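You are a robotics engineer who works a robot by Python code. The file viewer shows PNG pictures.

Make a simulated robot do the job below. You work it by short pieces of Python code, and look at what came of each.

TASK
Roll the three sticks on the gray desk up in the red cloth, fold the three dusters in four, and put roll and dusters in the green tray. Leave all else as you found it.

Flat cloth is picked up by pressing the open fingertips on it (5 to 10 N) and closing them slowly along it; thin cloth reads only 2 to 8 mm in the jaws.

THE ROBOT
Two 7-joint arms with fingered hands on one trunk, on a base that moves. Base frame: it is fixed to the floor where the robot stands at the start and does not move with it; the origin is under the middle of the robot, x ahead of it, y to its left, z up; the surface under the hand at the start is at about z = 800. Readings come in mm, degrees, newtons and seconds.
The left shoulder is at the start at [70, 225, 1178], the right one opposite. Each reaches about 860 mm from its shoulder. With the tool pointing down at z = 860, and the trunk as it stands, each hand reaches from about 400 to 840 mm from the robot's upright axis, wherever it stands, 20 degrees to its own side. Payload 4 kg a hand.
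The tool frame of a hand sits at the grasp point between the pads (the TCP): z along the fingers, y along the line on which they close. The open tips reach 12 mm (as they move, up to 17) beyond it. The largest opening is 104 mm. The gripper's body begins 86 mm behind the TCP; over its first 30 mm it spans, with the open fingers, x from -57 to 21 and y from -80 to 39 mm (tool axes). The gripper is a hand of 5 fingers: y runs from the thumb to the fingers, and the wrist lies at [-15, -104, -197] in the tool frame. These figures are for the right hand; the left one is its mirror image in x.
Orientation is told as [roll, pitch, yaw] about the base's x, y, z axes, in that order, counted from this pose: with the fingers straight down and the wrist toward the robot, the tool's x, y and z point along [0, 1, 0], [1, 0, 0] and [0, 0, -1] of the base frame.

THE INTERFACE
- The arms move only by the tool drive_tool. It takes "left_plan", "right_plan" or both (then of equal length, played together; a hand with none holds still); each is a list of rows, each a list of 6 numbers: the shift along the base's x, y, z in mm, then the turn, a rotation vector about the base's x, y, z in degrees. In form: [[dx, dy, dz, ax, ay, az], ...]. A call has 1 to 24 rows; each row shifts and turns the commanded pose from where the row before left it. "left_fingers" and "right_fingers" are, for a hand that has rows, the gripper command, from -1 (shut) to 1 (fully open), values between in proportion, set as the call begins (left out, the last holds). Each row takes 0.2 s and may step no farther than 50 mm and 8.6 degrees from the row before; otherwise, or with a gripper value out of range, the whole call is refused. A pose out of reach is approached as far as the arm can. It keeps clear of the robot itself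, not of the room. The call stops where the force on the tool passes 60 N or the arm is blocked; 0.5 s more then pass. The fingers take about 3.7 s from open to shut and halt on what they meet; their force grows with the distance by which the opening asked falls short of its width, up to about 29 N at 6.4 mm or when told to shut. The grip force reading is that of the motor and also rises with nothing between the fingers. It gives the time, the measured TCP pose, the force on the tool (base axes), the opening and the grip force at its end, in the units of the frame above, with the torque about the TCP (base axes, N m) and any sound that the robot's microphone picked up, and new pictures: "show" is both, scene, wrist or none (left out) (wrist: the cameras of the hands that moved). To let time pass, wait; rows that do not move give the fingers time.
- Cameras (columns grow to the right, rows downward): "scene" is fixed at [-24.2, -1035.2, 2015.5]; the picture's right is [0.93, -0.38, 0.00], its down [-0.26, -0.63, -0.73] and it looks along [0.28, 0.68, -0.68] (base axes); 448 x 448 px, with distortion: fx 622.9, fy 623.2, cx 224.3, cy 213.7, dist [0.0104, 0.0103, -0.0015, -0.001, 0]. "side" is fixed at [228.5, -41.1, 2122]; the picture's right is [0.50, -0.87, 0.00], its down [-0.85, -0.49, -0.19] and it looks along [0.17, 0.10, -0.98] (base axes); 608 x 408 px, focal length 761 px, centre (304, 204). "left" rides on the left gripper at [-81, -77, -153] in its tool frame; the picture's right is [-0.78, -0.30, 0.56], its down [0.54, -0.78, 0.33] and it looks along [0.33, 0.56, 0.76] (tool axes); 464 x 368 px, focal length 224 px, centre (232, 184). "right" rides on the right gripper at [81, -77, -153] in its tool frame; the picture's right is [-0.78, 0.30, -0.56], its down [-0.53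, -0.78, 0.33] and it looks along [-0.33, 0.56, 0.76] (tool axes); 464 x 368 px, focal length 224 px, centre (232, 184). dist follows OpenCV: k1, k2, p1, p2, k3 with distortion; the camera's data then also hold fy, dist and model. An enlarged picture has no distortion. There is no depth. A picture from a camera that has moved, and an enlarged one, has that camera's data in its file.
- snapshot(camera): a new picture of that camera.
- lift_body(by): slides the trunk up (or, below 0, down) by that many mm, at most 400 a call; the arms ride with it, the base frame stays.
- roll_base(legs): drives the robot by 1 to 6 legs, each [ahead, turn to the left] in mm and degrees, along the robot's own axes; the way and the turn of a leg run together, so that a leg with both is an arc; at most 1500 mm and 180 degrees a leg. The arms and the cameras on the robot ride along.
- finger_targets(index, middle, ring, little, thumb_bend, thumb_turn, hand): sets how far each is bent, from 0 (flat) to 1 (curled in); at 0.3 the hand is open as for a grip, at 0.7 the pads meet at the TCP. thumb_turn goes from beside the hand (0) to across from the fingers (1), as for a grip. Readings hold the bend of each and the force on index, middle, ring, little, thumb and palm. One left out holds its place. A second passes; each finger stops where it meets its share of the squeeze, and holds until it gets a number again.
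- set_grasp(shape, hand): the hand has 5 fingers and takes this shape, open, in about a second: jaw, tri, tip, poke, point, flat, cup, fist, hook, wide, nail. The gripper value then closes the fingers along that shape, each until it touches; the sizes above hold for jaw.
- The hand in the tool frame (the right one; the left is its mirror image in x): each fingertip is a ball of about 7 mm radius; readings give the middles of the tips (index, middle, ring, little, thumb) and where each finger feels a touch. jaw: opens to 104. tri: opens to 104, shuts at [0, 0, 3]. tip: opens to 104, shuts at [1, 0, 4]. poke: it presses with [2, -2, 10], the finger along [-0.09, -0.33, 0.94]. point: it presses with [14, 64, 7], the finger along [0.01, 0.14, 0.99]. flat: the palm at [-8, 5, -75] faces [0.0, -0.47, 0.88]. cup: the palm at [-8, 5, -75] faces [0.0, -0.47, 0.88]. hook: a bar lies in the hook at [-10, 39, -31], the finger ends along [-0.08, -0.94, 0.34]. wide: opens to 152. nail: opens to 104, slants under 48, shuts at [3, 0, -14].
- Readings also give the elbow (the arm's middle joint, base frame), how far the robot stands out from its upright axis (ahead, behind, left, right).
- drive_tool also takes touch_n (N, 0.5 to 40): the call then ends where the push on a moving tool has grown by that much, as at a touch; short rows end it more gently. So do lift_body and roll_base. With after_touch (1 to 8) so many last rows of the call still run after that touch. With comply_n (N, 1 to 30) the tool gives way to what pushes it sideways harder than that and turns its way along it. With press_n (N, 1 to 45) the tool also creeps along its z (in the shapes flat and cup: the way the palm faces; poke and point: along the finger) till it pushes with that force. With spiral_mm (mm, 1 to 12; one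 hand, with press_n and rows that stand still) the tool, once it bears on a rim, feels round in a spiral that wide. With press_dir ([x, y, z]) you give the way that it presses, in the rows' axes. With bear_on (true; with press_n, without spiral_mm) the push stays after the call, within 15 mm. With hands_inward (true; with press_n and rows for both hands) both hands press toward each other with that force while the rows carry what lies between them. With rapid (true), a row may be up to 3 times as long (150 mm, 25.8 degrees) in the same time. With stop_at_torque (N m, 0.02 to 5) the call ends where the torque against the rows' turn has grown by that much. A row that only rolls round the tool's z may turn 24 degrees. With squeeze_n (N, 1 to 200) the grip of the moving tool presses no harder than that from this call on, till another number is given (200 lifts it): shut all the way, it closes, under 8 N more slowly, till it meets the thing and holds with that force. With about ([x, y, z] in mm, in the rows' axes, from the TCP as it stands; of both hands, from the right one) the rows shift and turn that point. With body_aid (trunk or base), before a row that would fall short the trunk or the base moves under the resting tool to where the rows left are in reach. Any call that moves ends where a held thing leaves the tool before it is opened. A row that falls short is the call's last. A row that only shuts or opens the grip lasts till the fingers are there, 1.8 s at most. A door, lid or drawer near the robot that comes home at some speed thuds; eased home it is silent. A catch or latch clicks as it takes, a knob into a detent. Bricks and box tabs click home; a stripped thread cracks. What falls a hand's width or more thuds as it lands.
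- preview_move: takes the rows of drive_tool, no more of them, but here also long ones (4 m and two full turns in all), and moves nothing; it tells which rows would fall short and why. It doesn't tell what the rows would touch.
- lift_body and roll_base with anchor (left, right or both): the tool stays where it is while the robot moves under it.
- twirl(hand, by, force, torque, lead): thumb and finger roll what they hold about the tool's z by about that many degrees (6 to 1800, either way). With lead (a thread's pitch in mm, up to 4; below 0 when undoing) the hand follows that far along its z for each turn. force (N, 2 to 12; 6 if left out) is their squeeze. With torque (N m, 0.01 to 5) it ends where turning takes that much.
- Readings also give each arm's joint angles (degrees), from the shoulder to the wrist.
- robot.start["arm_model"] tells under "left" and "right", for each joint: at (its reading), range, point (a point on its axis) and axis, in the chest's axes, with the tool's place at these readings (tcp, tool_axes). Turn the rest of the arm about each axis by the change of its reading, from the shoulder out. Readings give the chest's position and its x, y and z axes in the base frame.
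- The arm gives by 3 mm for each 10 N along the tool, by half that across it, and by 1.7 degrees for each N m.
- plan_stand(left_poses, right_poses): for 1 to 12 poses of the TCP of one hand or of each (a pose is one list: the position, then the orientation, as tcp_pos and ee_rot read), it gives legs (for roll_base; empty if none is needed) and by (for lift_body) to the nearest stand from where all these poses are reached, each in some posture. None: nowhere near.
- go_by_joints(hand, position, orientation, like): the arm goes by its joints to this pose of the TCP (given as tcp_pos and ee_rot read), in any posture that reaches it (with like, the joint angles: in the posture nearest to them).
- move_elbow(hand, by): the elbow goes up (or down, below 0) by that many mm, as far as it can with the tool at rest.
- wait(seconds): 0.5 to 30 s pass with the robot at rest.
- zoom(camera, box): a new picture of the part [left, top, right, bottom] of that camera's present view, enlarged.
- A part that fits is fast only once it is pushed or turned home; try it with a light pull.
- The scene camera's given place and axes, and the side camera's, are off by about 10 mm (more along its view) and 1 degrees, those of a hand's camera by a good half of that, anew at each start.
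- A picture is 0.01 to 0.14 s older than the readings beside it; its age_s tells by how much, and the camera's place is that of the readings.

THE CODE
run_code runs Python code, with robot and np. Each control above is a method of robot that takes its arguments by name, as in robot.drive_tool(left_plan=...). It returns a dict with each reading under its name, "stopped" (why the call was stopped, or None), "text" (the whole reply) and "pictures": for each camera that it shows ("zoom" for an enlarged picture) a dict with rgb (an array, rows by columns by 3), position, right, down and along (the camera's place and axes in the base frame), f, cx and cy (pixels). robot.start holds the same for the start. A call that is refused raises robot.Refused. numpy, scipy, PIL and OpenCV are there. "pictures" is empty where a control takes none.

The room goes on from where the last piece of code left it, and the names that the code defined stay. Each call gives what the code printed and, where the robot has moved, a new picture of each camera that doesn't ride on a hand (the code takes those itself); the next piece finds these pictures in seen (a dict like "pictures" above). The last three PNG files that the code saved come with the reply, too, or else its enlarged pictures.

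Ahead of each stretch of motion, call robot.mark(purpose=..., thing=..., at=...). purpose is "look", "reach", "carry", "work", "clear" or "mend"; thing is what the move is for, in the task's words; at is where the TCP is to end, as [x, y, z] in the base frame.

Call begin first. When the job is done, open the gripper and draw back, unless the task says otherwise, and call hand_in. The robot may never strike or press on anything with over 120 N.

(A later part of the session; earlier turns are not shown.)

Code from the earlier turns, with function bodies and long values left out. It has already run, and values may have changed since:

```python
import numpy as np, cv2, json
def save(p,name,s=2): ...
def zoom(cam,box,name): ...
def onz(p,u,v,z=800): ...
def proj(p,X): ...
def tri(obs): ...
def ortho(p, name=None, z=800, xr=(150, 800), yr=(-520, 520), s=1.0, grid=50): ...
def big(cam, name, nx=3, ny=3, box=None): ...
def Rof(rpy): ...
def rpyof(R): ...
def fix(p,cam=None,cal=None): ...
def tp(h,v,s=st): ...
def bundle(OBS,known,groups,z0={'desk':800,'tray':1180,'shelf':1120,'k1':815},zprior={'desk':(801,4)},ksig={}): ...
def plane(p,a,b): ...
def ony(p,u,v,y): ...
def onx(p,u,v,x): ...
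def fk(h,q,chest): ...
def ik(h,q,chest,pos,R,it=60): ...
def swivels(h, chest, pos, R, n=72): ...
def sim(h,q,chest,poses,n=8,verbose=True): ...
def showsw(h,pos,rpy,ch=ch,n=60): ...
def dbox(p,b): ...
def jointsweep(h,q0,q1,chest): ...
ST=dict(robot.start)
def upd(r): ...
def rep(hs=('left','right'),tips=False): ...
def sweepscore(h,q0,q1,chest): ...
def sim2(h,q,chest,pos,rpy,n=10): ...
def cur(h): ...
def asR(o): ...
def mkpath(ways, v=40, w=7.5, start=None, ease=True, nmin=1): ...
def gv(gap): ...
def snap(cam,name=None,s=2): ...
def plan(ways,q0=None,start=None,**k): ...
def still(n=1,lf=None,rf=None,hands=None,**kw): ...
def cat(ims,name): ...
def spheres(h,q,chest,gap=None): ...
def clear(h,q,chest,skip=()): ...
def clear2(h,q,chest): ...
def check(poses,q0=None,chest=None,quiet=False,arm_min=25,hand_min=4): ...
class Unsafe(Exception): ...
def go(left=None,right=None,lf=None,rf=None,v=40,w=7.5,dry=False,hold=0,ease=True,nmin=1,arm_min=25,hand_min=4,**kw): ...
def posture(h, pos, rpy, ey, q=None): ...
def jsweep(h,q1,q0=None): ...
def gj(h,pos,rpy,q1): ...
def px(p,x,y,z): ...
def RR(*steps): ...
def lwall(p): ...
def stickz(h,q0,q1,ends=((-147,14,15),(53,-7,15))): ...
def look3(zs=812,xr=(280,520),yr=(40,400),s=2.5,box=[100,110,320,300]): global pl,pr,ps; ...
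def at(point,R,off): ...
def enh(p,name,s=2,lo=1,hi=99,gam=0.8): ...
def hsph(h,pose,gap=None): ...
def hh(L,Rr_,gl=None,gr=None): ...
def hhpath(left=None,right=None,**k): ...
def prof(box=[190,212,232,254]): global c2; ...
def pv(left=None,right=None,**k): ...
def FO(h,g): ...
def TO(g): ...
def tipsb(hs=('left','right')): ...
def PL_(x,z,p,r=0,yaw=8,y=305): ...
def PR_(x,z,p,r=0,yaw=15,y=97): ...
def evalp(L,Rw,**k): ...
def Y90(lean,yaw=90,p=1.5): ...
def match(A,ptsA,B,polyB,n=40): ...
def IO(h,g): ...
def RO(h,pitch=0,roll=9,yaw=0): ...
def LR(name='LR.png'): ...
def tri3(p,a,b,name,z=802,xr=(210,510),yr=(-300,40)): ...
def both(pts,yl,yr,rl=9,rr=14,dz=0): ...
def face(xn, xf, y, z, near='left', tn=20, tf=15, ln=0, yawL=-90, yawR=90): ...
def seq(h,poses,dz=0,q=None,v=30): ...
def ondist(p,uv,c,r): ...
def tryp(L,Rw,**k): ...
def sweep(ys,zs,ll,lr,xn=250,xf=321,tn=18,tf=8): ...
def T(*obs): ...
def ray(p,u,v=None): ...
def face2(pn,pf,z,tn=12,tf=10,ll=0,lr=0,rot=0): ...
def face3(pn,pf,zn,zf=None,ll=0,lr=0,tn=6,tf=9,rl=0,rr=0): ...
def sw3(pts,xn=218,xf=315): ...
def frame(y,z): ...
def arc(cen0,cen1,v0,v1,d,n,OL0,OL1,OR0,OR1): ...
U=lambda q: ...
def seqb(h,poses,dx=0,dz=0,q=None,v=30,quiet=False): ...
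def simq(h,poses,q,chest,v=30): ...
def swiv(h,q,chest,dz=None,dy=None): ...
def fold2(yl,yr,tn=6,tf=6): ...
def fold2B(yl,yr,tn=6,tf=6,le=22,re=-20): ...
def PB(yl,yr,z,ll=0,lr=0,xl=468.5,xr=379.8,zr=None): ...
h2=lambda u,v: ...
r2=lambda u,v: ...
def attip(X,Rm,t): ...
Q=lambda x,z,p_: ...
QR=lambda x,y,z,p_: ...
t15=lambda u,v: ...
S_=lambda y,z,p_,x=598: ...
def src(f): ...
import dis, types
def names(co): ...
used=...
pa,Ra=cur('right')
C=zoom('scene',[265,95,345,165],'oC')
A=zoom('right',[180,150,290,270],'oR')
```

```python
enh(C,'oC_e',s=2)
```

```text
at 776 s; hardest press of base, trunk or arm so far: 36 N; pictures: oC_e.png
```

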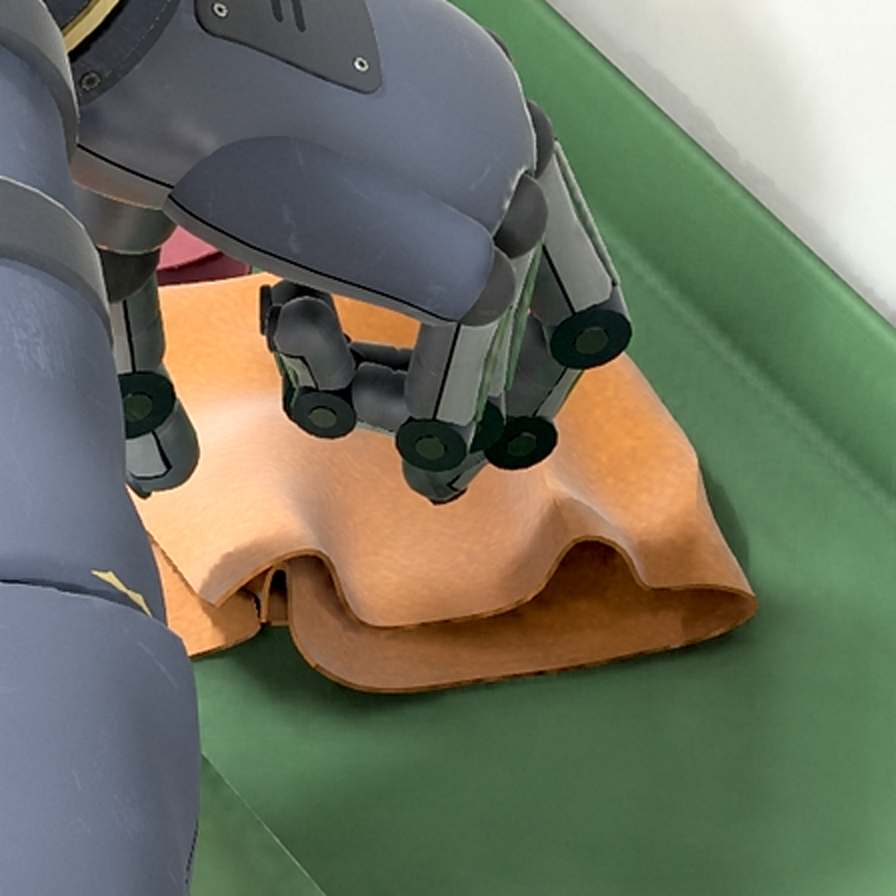

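```python
Rm=RO('right',-18,5,-10)
tp=[-0.7,-19.5,3.0]
P1=attip([606,-48,1229],Rm,tp); P2=attip([609,-48,1211],Rm,tp); P3=attip([628,-48,1206],Rm,tp)
seq('right',[P1,P2,P3])
robot.mark(purpose='mend',thing='orange duster',at=P3[0].round().tolist())
go(right=[(P1[0]+[-14,0,10],Rm),P2],rf=gv(24),v=18,w=5,hand_min=-10)
rep(('right',),tips=True); tipsb(('right',))
r=upd(robot.drive_tool(right_plan=[[0,0,-2,0,0,0],[0,0,-2,0,0,0],[0]*6,[0]*6],press_n=6,press_dir=[0,0,-1]))
rep(('right',),tips=True); tipsb(('right',))
A=zoom('right',[90,130,330,320],'oR'); A['cam']='right'
enh(A,'oR_e',s=2)
C=zoom('scene',[265,95,345,165],'oC'); C['cam']='scene'; enh(C,'oC_e',s=2)
```

```text
right [ 623.  -51. 1238.] q [ 72.  23. -75.  95.  21. -82.  79.] elb [ 332. -334. 1350.] err 0.0 mg 21 arm 116 ('fore0.8', 'tray_f') hand 28 ('hand4', 'floor')
   right [ 626.  -51. 1220.] q [ 71.  22. -76.  94.  20. -80.  80.] elb [ 330. -333. 1342.] err 0.0 mg 35 arm 101 ('fore0.8', 'tray_f') hand 10 ('hand4', 'floor')
   right [ 645.  -51. 1215.] q [ 71.  21. -76.  89.  20. -77.  79.] elb [ 333. -325. 1342.] err 0.0 mg 38 arm 92 ('fore0.8', 'tray_f') hand 5 ('hand4', 'floor')
t 777.8 stopped None chest [-36.3, -0.1, 1439.3]
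right [626.4, -51.1, 1220.4] [4.9, -18.0, -9.9] F [0.8, 0.7, 3.6] gap 22.3 grip 0.1 ff [0.0, 0.1, 0.0, 0.0, 0.0, 0.0] 
   q [71.0, 22.5, -76.3, 93.7, 19.9, -80.5, 80.1] elbow [330.0, -333.0, 1342.0] clear 13 ('hand4', 'floor')
   tips [[8.9, 19.0, 4.4], [-8.9, 19.0, 4.0], [-24.5, -7.1, -56.3], [-36.2, -8.1, -61.8], [-0.4, -20.1, 3.0]] bend [0.6, 0.6, 0.95, 0.96, 0.62, 1.0]
right [[646.9, -45.3, 1222.8], [644.2, -62.9, 1221.8], [598.3, -75.9, 1269.6], [593.9, -87.4, 1273.5], [608.5, -48.1, 1211.3]]
t 779.1 stopped None chest [-36.5, -0.1, 1439.3]
right [626.0, -50.7, 1216.4] [4.9, -17.9, -10.0] F [1.1, 0.2, 4.9] gap 24.3 grip 0.2 ff [0.0, 0.0, 0.0, 0.1, 0.0, 0.0] 
   q [70.5, 22.4, -76.4, 93.5, 19.6, -80.2, 80.2] elbow [330.0, -333.0, 1340.0] clear 8 ('hand4', 'floor')
   tips [[8.9, 19.0, 4.4], [-8.9, 19.0, 4.0], [-24.5, -7.1, -56.3], [-36.2, -8.1, -61.8], [-0.1, -18.3, 2.8]] bend [0.6, 0.6, 0.95, 0.96, 0.6, 1.0]
right [[646.5, -44.9, 1218.8], [643.8, -62.5, 1217.7], [597.9, -75.4, 1265.6], [593.5, -87.0, 1269.6], [609.7, -47.7, 1208.1]]
oR (368, 464, 3) 433.8 274.5 104.7
oC (448, 448, 3) 3488.3 -227.9 691.7
at 779 s; hardest press of base, trunk or arm so far: 36 N; pictures: scene, side, oR_e.png, oC.png, oC_e.png
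```

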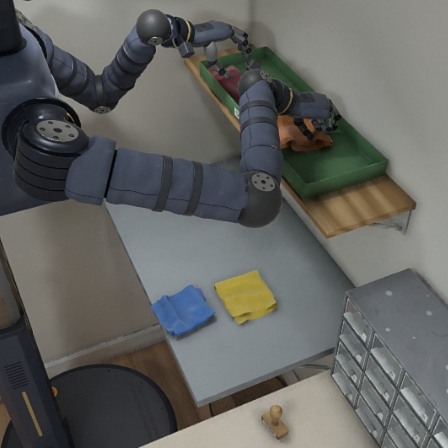

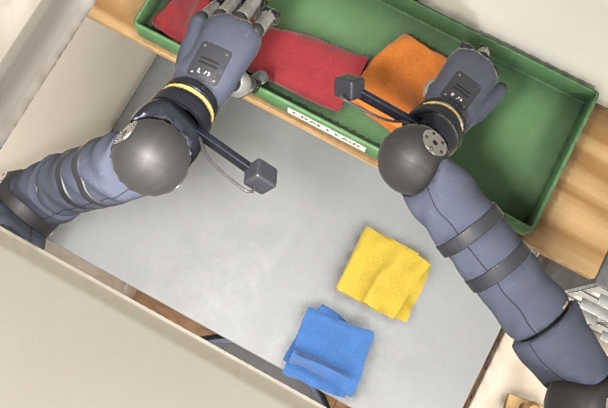

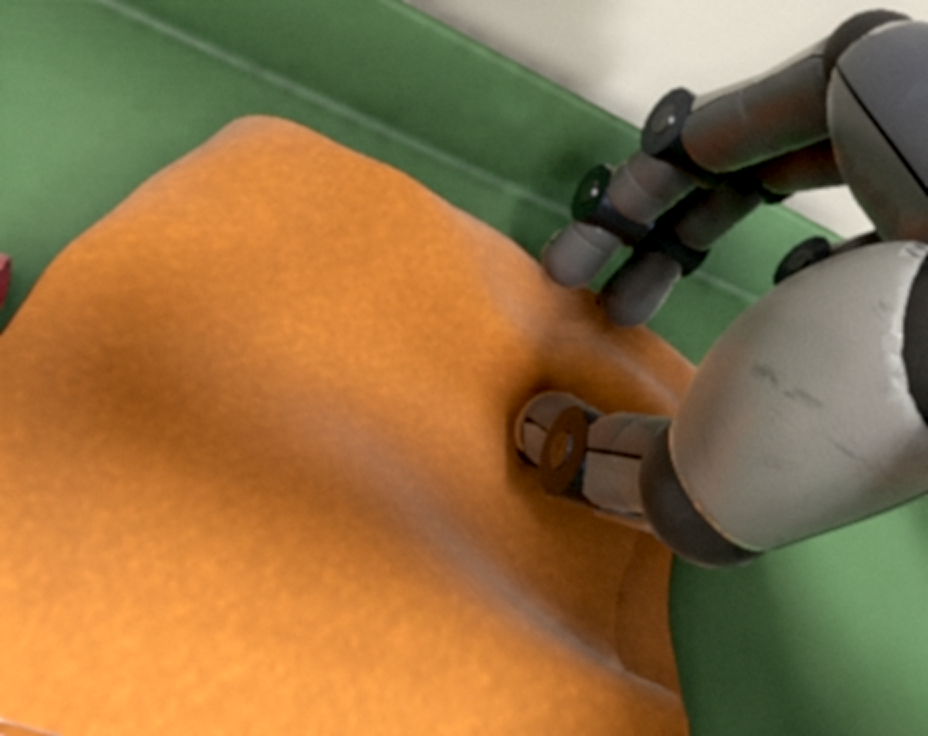

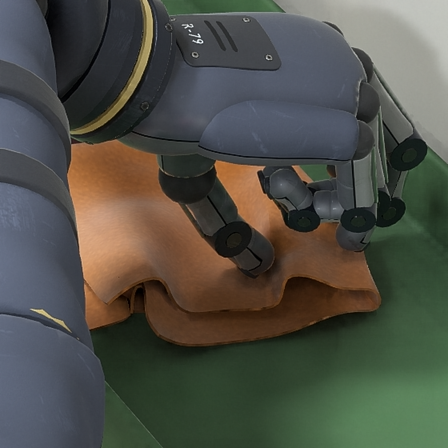

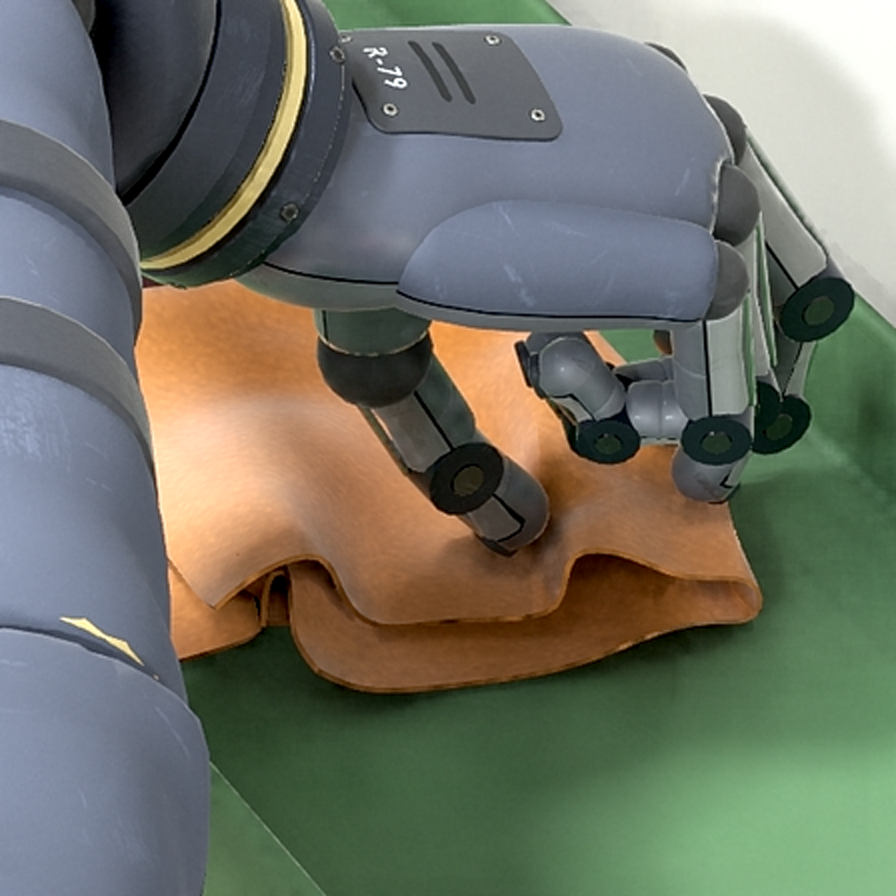

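```python
r=upd(robot.drive_tool(right_plan=[[0,0,-1.5,0,0,0]]+[[3.4,0,0,0,0,0]]*5,press_n=7,press_dir=[0,0,-1]))
rep(('right',),tips=True); tipsb(('right',))
A=zoom('right',[90,150,330,340],'oR'); A['cam']='right'
enh(A,'oR_e',s=2)
C=zoom('scene',[265,95,345,165],'oC'); C['cam']='scene'; enh(C,'oC_e',s=2)
```

```text
t 780.8 stopped None chest [-37.1, 0.1, 1439.3]
right [641.9, -50.7, 1216.5] [4.9, -17.7, -10.0] F [-2.7, -0.8, 6.2] gap 23.6 grip 0.0 ff [0.0, 0.0, 0.0, 0.1, 0.0, 0.0] 
   q [70.9, 21.2, -75.8, 89.4, 20.1, -77.8, 78.6] elbow [332.0, -326.0, 1341.0] clear 9 ('hand4', 'floor')
   tips [[8.9, 19.0, 4.4], [-8.9, 19.0, 4.0], [-24.5, -7.1, -56.3], [-36.2, -8.1, -61.8], [0.7, -20.7, 3.1]] bend [0.6, 0.6, 0.95, 0.96, 0.61, 1.0]
right [[662.4, -44.9, 1218.8], [659.7, -62.5, 1217.8], [614.0, -75.4, 1265.8], [609.6, -87.0, 1269.8], [623.6, -46.5, 1207.3]]
oR (368, 464, 3) 433.8 274.5 66.1
oC (448, 448, 3) 3488.3 -227.9 691.7
at 781 s; hardest press of base, trunk or arm so far: 36 N; pictures: scene, side, oR_e.png, oC.png, oC_e.png
```

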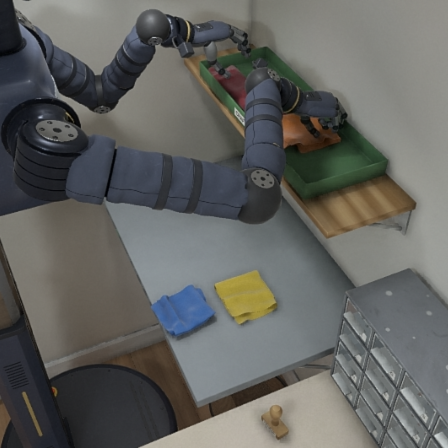

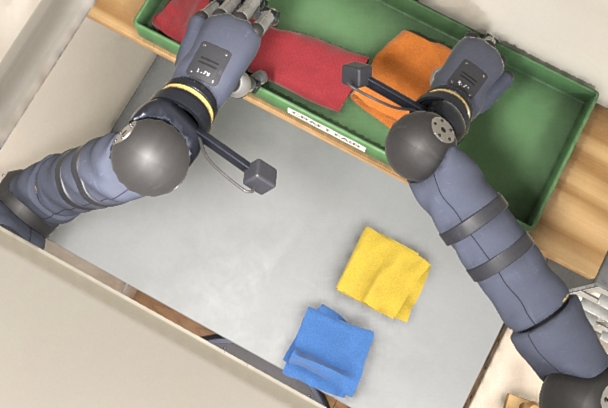

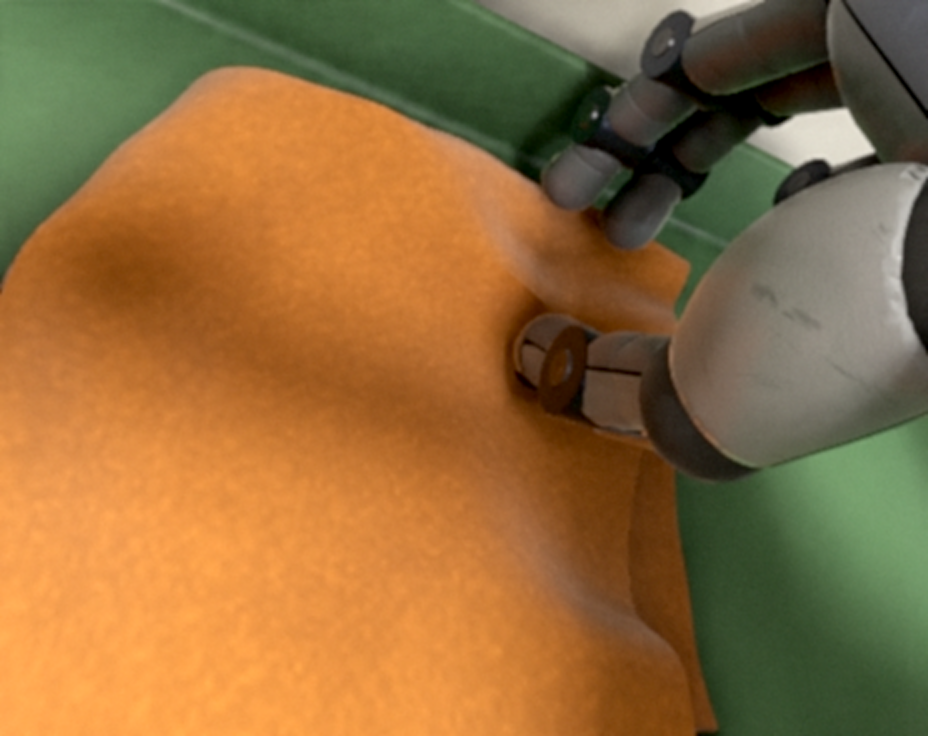

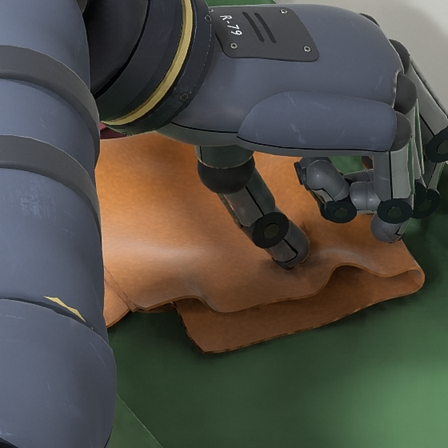

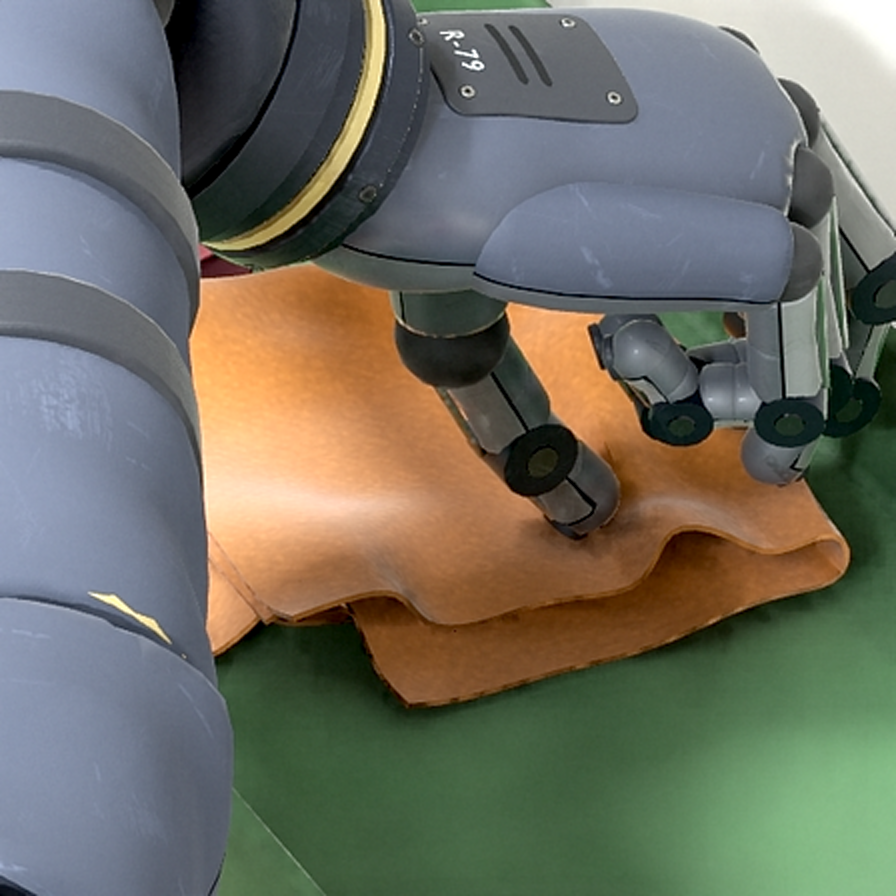

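```python
robot.mark(purpose='clear',thing='orange duster',at=[545,-85,1300])
pa,Ra=cur('right')
go(right=[(pa+[-3,0,22],Ra),(np.array([600,-65,1275]),RO('right',-12,6,-4)),(np.array([545,-90,1300]),RO('right',-5,8,8))],v=25,w=5,hand_min=-10)
rep(('right',))
A=zoom('right',[70,110,280,280],'oR'); A['cam']='right'
enh(A,'oR_e',s=2)
I=ortho(fix(A),'oRo.png',z=1199,xr=(490,700),yr=(-140,80),s=4,grid=20)
B=big('side','oS',2,2,box=[340,10,520,170])
```

```text
t 783.0 stopped None chest [-36.2, -0.4, 1438.3]
right [546.1, -90.5, 1297.5] [8.3, -5.6, 8.0] F [-0.4, 1.4, 2.6] gap 22.9 grip 0.0 ff [0.1, 0.0, 0.0, 0.0, 0.0, 0.0] 
   q [75.7, 37.8, -64.4, 108.6, 52.1, -79.7, 59.0] elbow [299.0, -413.0, 1379.0] clear 62 ('hand4', 'tray_f')
oR (368, 464, 3) 485.7 355.4 160.2
at 783 s; hardest press of base, trunk or arm so far: 36 N; pictures: scene, side, oR_e.png, oRo.png, oS.png
```

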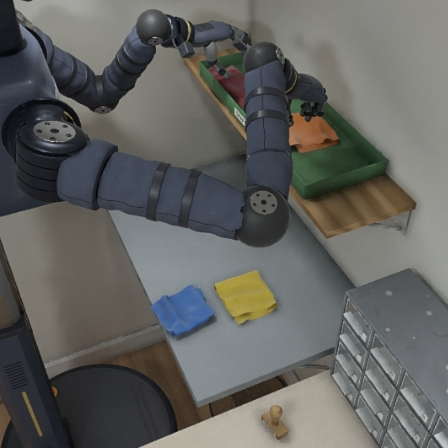

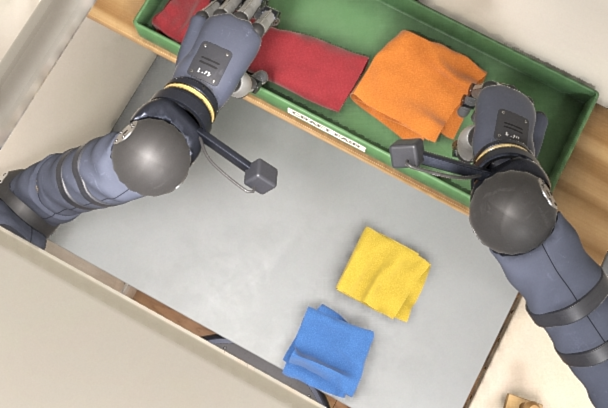

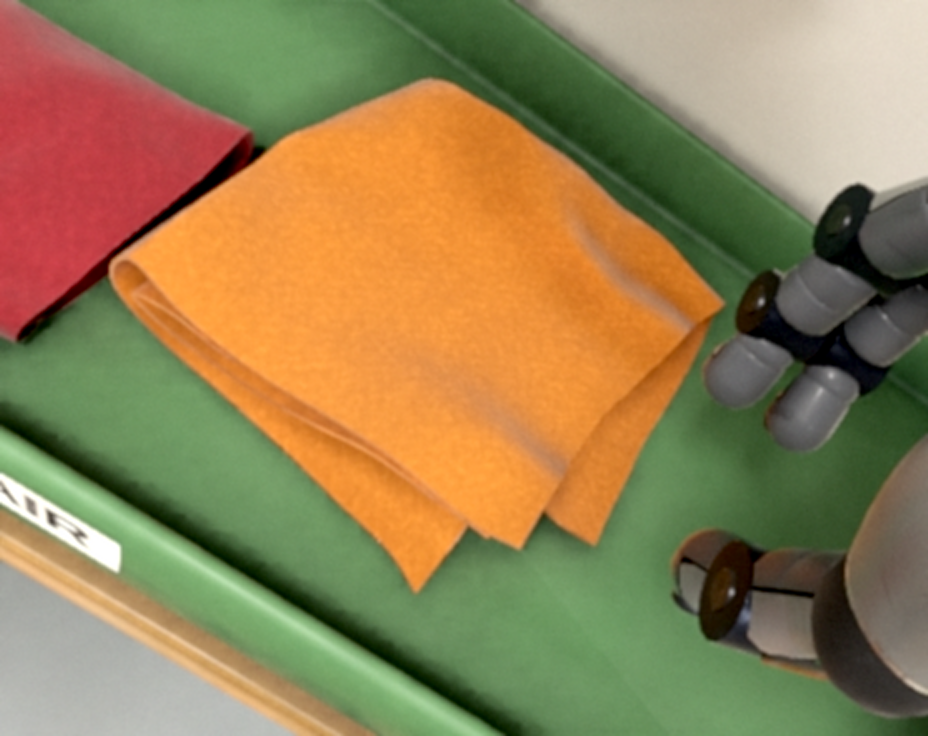

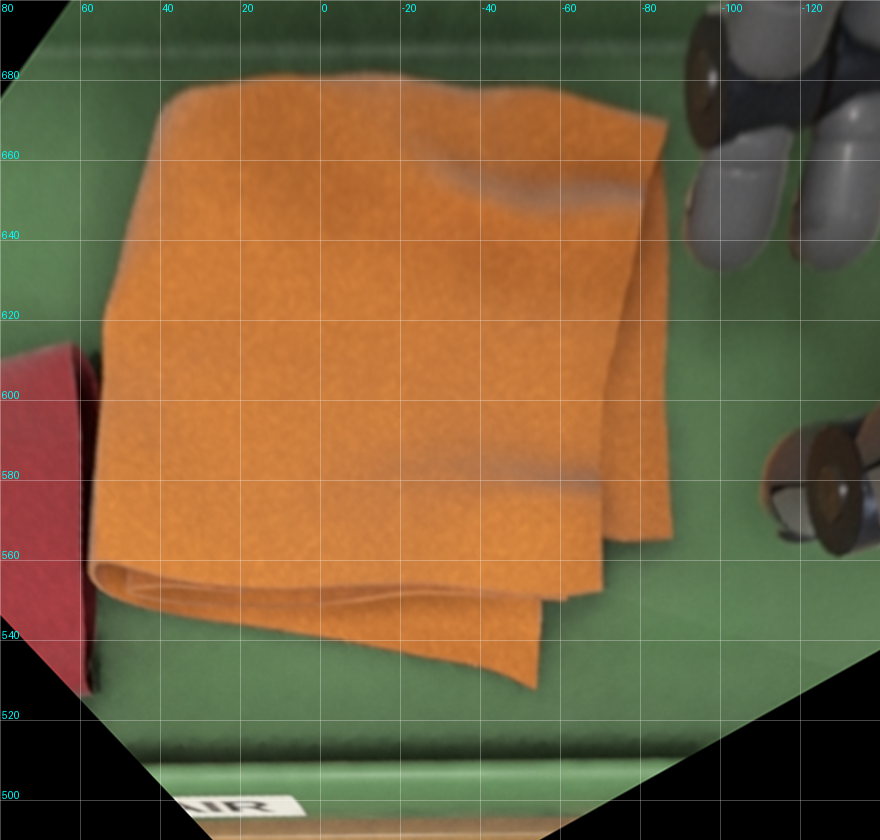

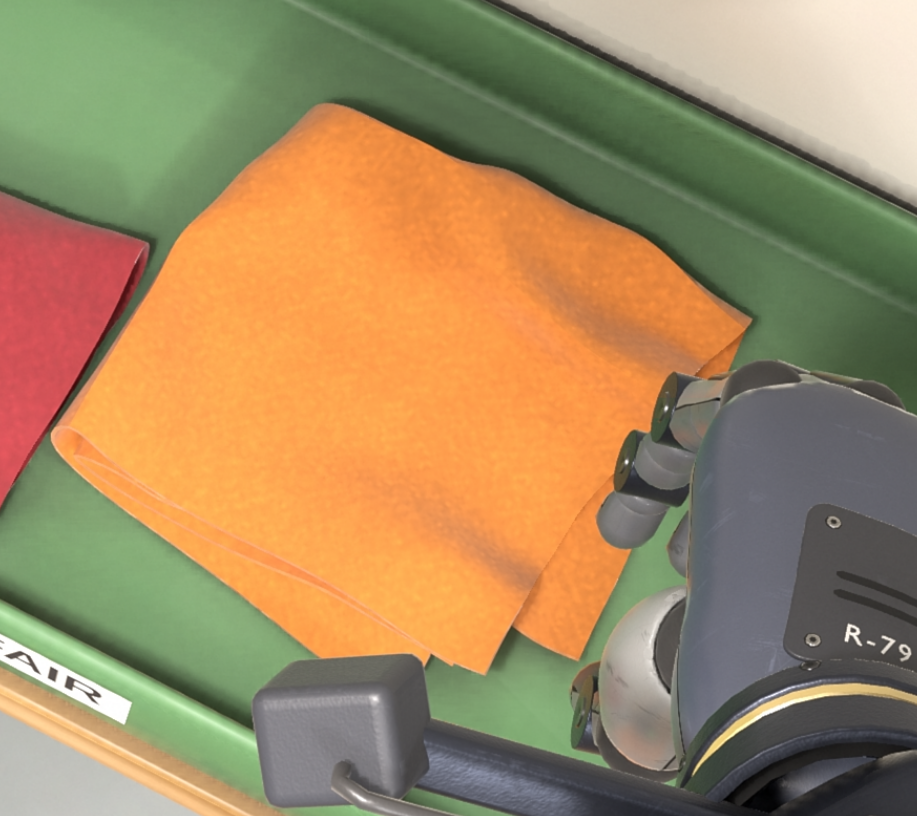

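```python
Rm=RO('right',14,22,-15)
tm=[-8.9,19.0,4.0]
P1=attip([572,-82,1235],Rm,tm); P2=attip([576,-80,1208],Rm,tm); P3=attip([553,-72,1203],Rm,tm)
for P_ in (P2,P3):
    print([ (P_[0]+Rm@np.array(t_)).round(1).tolist() for t_ in ST['right_fingertips']])
seq('right',[P1,P2,P3])
for s_ in hsph('right',P3,23): 
    if s_[0][2]<1275 and s_[2] not in (2,3): print(s_[2],s_[0].round(0),s_[1])
```

```text
[[581.8, -64.3, 1214.1], [576.0, -80.0, 1208.0], [553.6, -112.4, 1262.9], [549.5, -124.6, 1263.8], [542.7, -62.9, 1221.4]]
[[558.8, -56.3, 1209.1], [553.0, -72.0, 1203.0], [530.6, -104.4, 1257.9], [526.5, -116.6, 1258.8], [519.7, -54.9, 1216.4]]
   right [ 558.  -71. 1246.] q [ 70.  32. -62.  97.  57. -84.  81.] elb [ 310. -383. 1348.] err 0.0 mg 31 arm 145 ('fore0.5', 'tray_r') hand 32 ('hand2', 'floor')
   right [ 562.  -69. 1219.] q [ 68.  31. -63.  96.  54. -82.  81.] elb [ 306. -382. 1336.] err 0.0 mg 33 arm 127 ('fore0.8', 'tray_f') hand 5 ('hand2', 'floor')
   right [ 539.  -61. 1214.] q [ 66.  32. -63. 101.  53. -83.  85.] elb [ 302. -386. 1330.] err 0.0 mg 32 arm 128 ('fore0.8', 'tray_f') hand 0 ('hand2', 'floor')
0 [ 558.  -59. 1209.] 8
1 [ 552.  -74. 1202.] 8
4 [ 521.  -56. 1217.] 8
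5 [ 579.  -98. 1236.] 10
6 [ 557. -127. 1237.] 10
7 [ 581.  -94. 1275.] 14
8 [ 563. -137. 1265.] 16
10 [ 508.  -71. 1265.] 13
at 783 s; hardest press of base, trunk or arm so far: 36 N; pictures: none, as the robot has not moved
```

```python
Rm=RO('right',21,22,-15)
tm=[-9.0,15.0,4.0]
P1=attip([570,-83,1238],Rm,tm); P2=attip([576,-80,1207],Rm,tm)
robot.mark(purpose='mend',thing='orange duster',at=P2[0].round().tolist())
go(right=[P1,P2],rf=gv(16),v=20,w=6,hand_min=-10)
rep(('right',),tips=True); tipsb(('right',))
r=upd(robot.drive_tool(right_plan=[[0,0,-1.5,0,0,0],[0,0,-1.5,0,0,0],[0]*6,[0]*6],press_n=6,press_dir=[0,0,-1]))
rep(('right',),tips=True); tipsb(('right',))
A=zoom('right',[120,130,330,300],'oR'); A['cam']='right'
enh(A,'oR_e',s=2)
C=zoom('scene',[265,95,345,165],'oC'); C['cam']='scene'; enh(C,'oC_e',s=2)
```

```text
t 785.4 stopped None chest [-36.3, -0.2, 1439.5]
right [566.9, -70.4, 1218.9] [22.0, 21.4, -14.9] F [1.2, -0.5, 3.1] gap 16.3 grip 0.1 ff [0.0, 0.0, 0.0, 0.0, 0.1, 0.0] 
   q [69.0, 29.2, -61.9, 88.6, 61.9, -83.1, 77.1] elbow [314.0, -371.0, 1342.0] clear 3 ('hand2', 'floor')
   tips [[9.2, 14.8, 4.4], [-9.3, 14.4, 4.1], [-24.7, -7.1, -54.7], [-37.1, -7.8, -62.8], [-0.8, -16.1, 2.5]] bend [0.63, 0.64, 0.95, 0.96, 0.63, 1.0]
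right [[582.6, -64.0, 1212.9], [575.5, -80.0, 1206.9], [564.0, -114.5, 1260.1], [560.6, -128.7, 1263.0], [551.5, -66.1, 1222.3]]
t 786.5 stopped None chest [-36.3, -0.0, 1439.4]
right [567.3, -69.9, 1215.4] [22.0, 21.3, -14.9] F [1.1, -0.4, 4.9] gap 16.2 grip 0.0 ff [0.0, 0.0, 0.1, 0.0, 0.0, 0.0] 
   q [68.7, 29.2, -62.0, 88.6, 61.5, -82.7, 77.1] elbow [313.0, -371.0, 1340.0] clear 0 ('hand2', 'floor')
   tips [[9.2, 14.8, 4.4], [-9.3, 14.4, 4.1], [-24.7, -7.1, -54.7], [-37.1, -7.8, -62.8], [-0.8, -16.1, 2.5]] bend [0.63, 0.64, 0.95, 0.96, 0.63, 1.0]
right [[583.0, -63.6, 1209.4], [575.9, -79.5, 1203.4], [564.3, -114.0, 1256.6], [560.9, -128.1, 1259.5], [551.9, -65.6, 1218.8]]
oR (368, 464, 3) 485.7 247.2 116.9
oC (448, 448, 3) 3488.3 -227.9 691.7
at 786 s; hardest press of base, trunk or arm so far: 36 N; pictures: scene, side, oR_e.png, oC.png, oC_e.png
```

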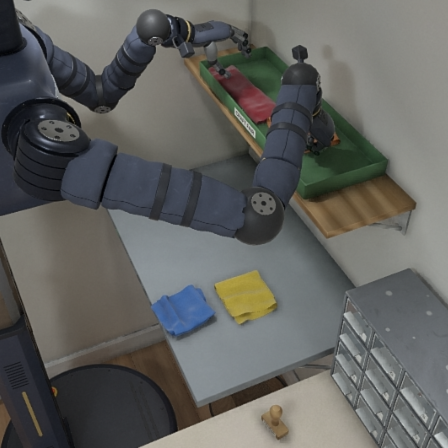

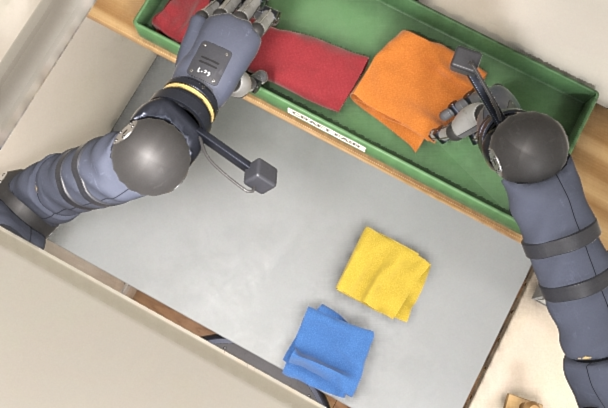

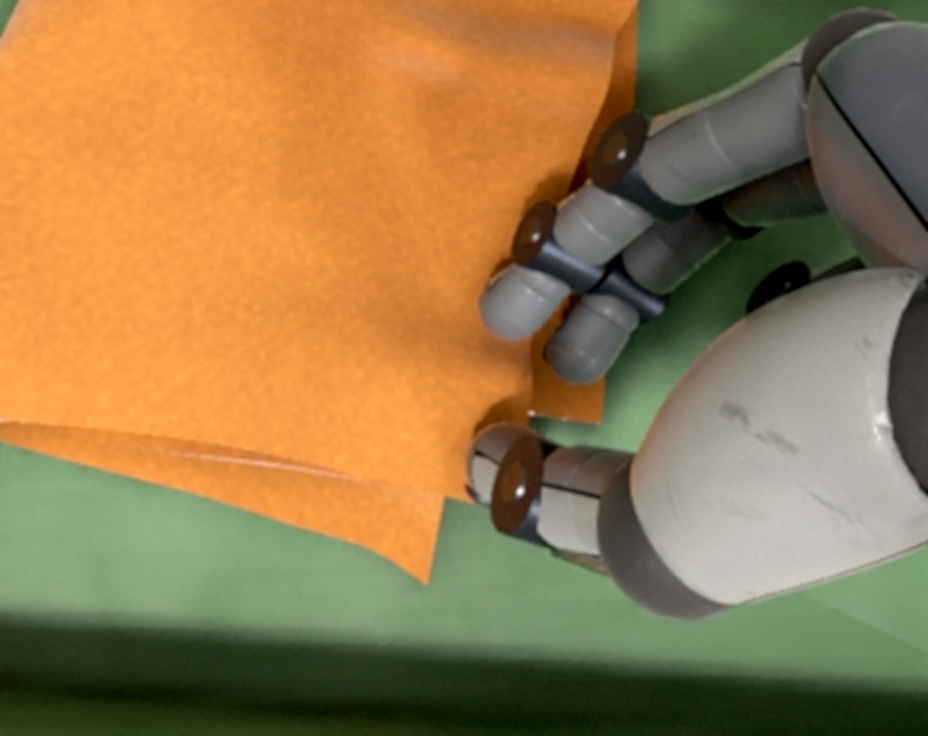

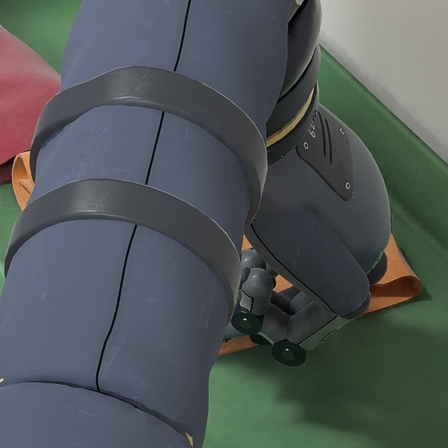

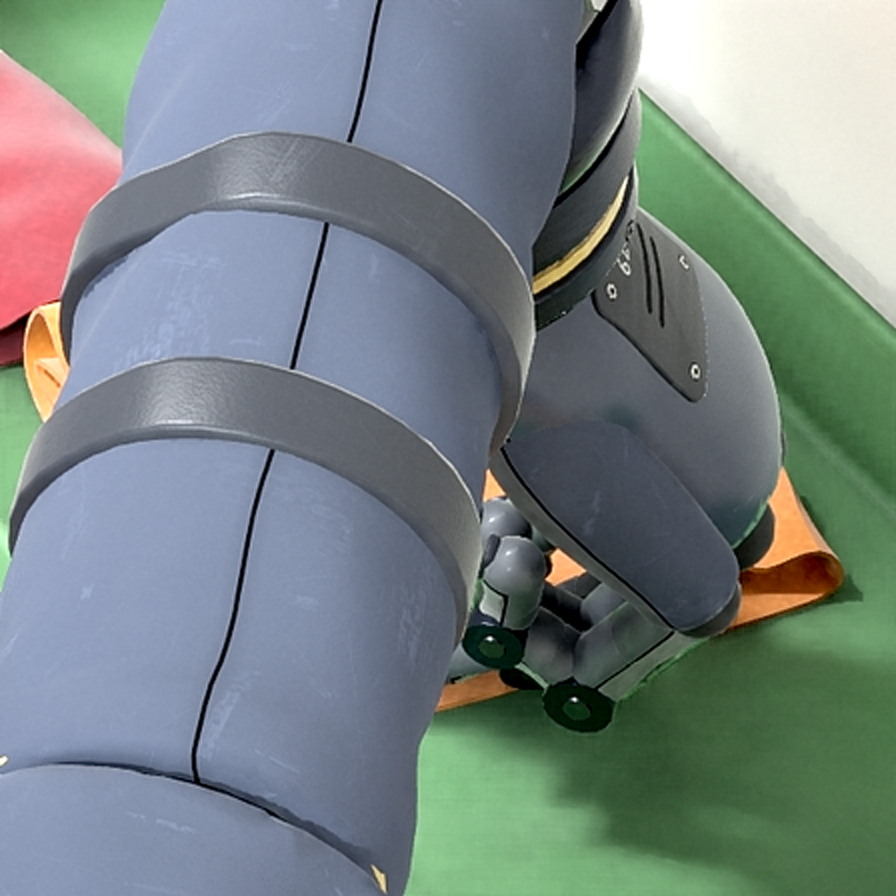

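```python
r=upd(robot.drive_tool(right_plan=[[0,0,-1.0,0,0,0]]+[[-3.6,1.4,0,0,0,0]]*6,press_n=7,press_dir=[0,0,-1]))
rep(('right',),tips=True); tipsb(('right',))
A=zoom('right',[110,130,330,305],'oR'); A['cam']='right'
enh(A,'oR_e',s=2)
B=big('side','oS',2,2,box=[340,10,520,170])
I=ortho(fix(B),'oSo.png',z=1199,xr=(490,700),yr=(-140,80),s=4,grid=20)
```

```text
t 788.3 stopped None chest [-36.7, -0.2, 1439.5]
right [546.8, -62.1, 1215.0] [22.1, 20.9, -14.9] F [4.9, -0.4, 8.6] gap 16.1 grip 0.1 ff [0.0, 0.1, 0.0, 0.1, 0.0, 0.1] 
   q [67.5, 30.1, -62.1, 93.8, 60.4, -83.9, 80.9] elbow [309.0, -376.0, 1336.0] clear -1 ('hand2', 'floor')
   tips [[9.2, 14.8, 4.4], [-9.7, 13.5, 3.8], [-24.7, -7.1, -54.7], [-37.1, -7.8, -62.8], [-0.8, -16.1, 2.5]] bend [0.63, 0.64, 0.95, 0.96, 0.63, 1.0]
right [[562.6, -55.8, 1209.1], [554.6, -72.0, 1203.5], [543.5, -106.2, 1256.2], [540.1, -120.3, 1259.1], [531.4, -57.8, 1218.3]]
oR (368, 464, 3) 471.8 257.2 113.6
at 788 s; hardest press of base, trunk or arm so far: 36 N; pictures: scene, side, oR_e.png, oS.png, oSo.png
```

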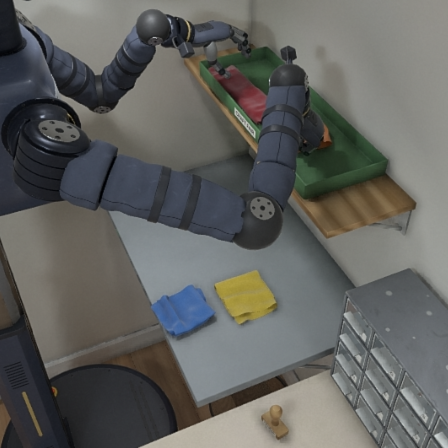

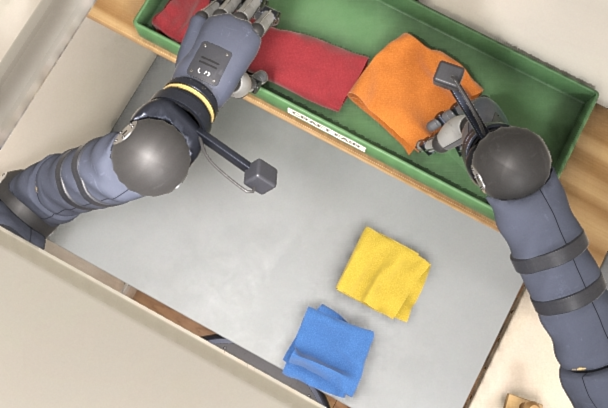

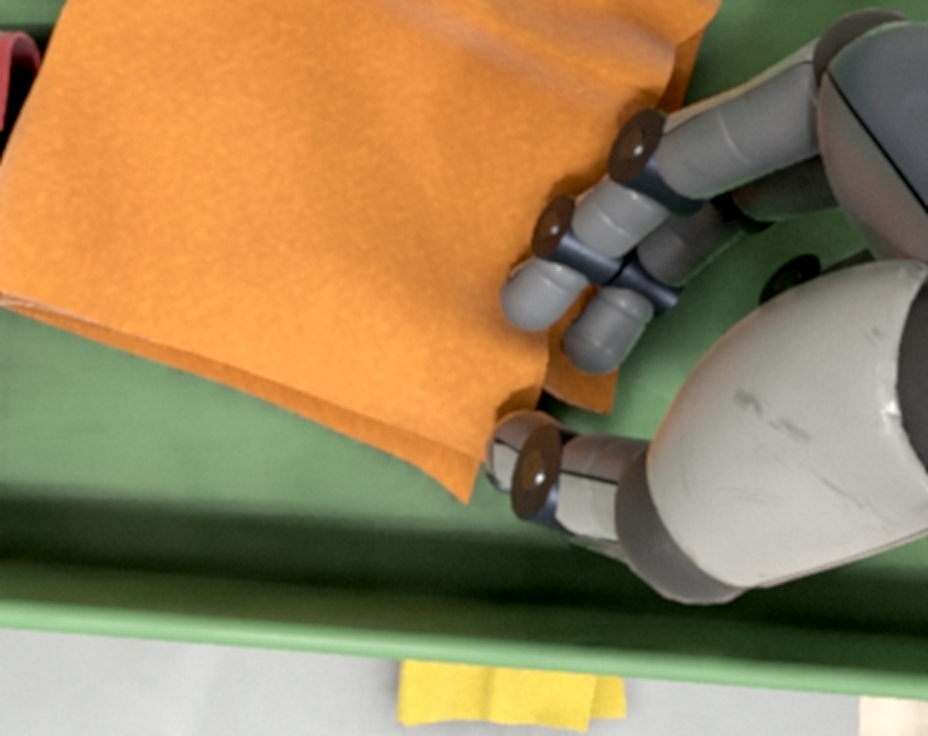

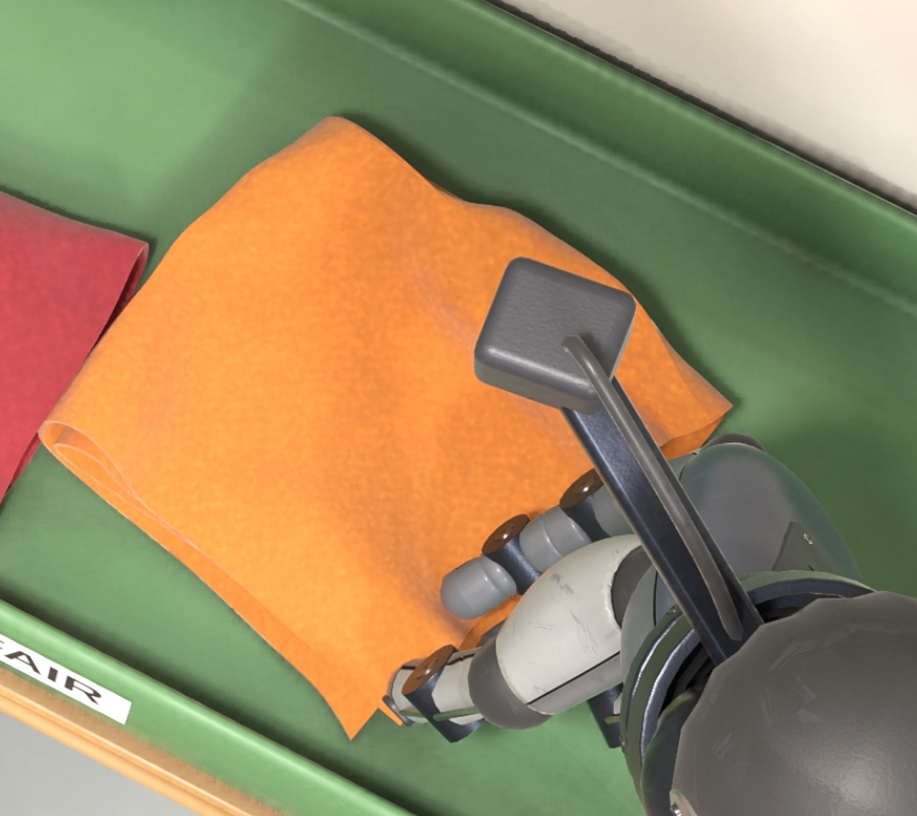

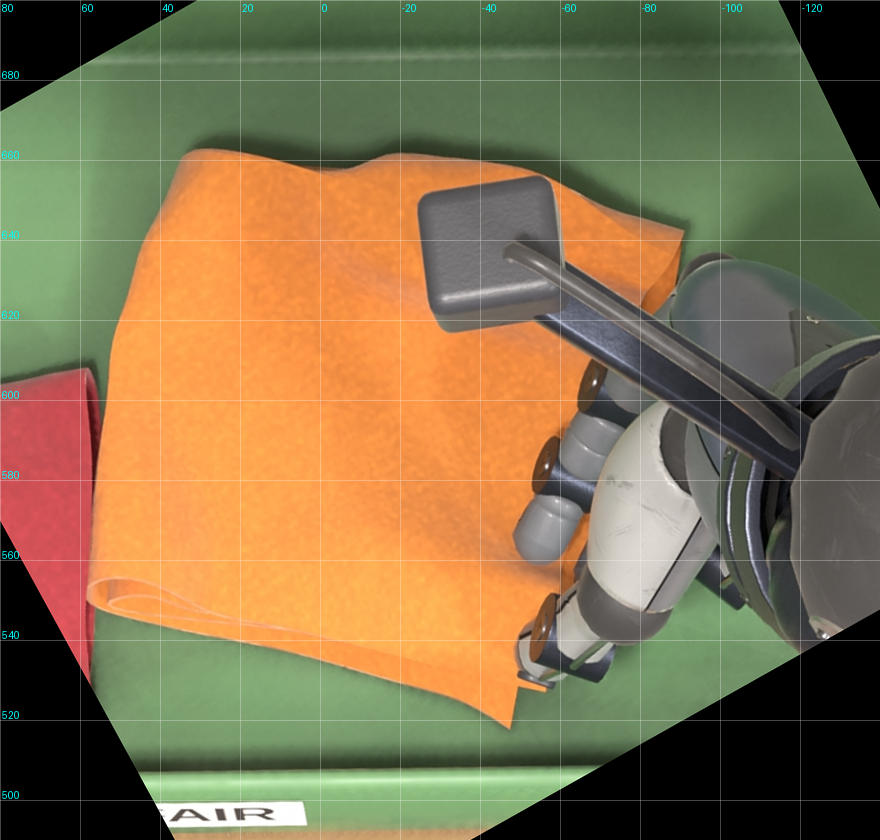

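```python
r=upd(robot.drive_tool(right_plan=[[-0.3,2.8,0,0,0,0]]*3,press_n=7,press_dir=[0,0,-1]))
tipsb(('right',))
robot.mark(purpose='clear',thing='orange duster',at=[520,-100,1300])
pa,Ra=cur('right')
go(right=[(pa+[0,-1,25],Ra),(np.array([540,-75,1278]),RO('right',10,16,-3)),(np.array([520,-100,1300]),RO('right',0,10,12))],v=25,w=6,hand_min=-10)
rep(('right',))
A=zoom('right',[60,100,280,275],'oR'); A['cam']='right'
enh(A,'oR_e',s=2)
B=big('side','oS',2,2,box=[340,10,520,170])
I=ortho(fix(B),'oSo.png',z=1199,xr=(490,700),yr=(-140,80),s=4,grid=20)
```

```text
right [[560.2, -48.6, 1209.0], [554.3, -64.6, 1204.0], [541.3, -98.9, 1256.2], [537.9, -113.0, 1259.2], [529.1, -50.6, 1218.3]]
t 791.6 stopped None chest [-36.1, -0.1, 1439.4]
right [519.7, -98.5, 1297.6] [10.0, 0.2, 12.2] F [0.8, 0.5, 1.0] gap 17.1 grip 0.0 ff [0.0, 0.1, 0.1, 0.1, 0.0, 0.0] 
   q [74.0, 39.6, -60.4, 109.5, 60.6, -82.0, 53.7] elbow [291.0, -422.0, 1376.0] clear 59 ('hand4', 'tray_f')
oR (368, 464, 3) 471.8 362.4 176.6
at 792 s; hardest press of base, trunk or arm so far: 36 N; pictures: scene, side, oR_e.png, oS.png, oSo.png
```

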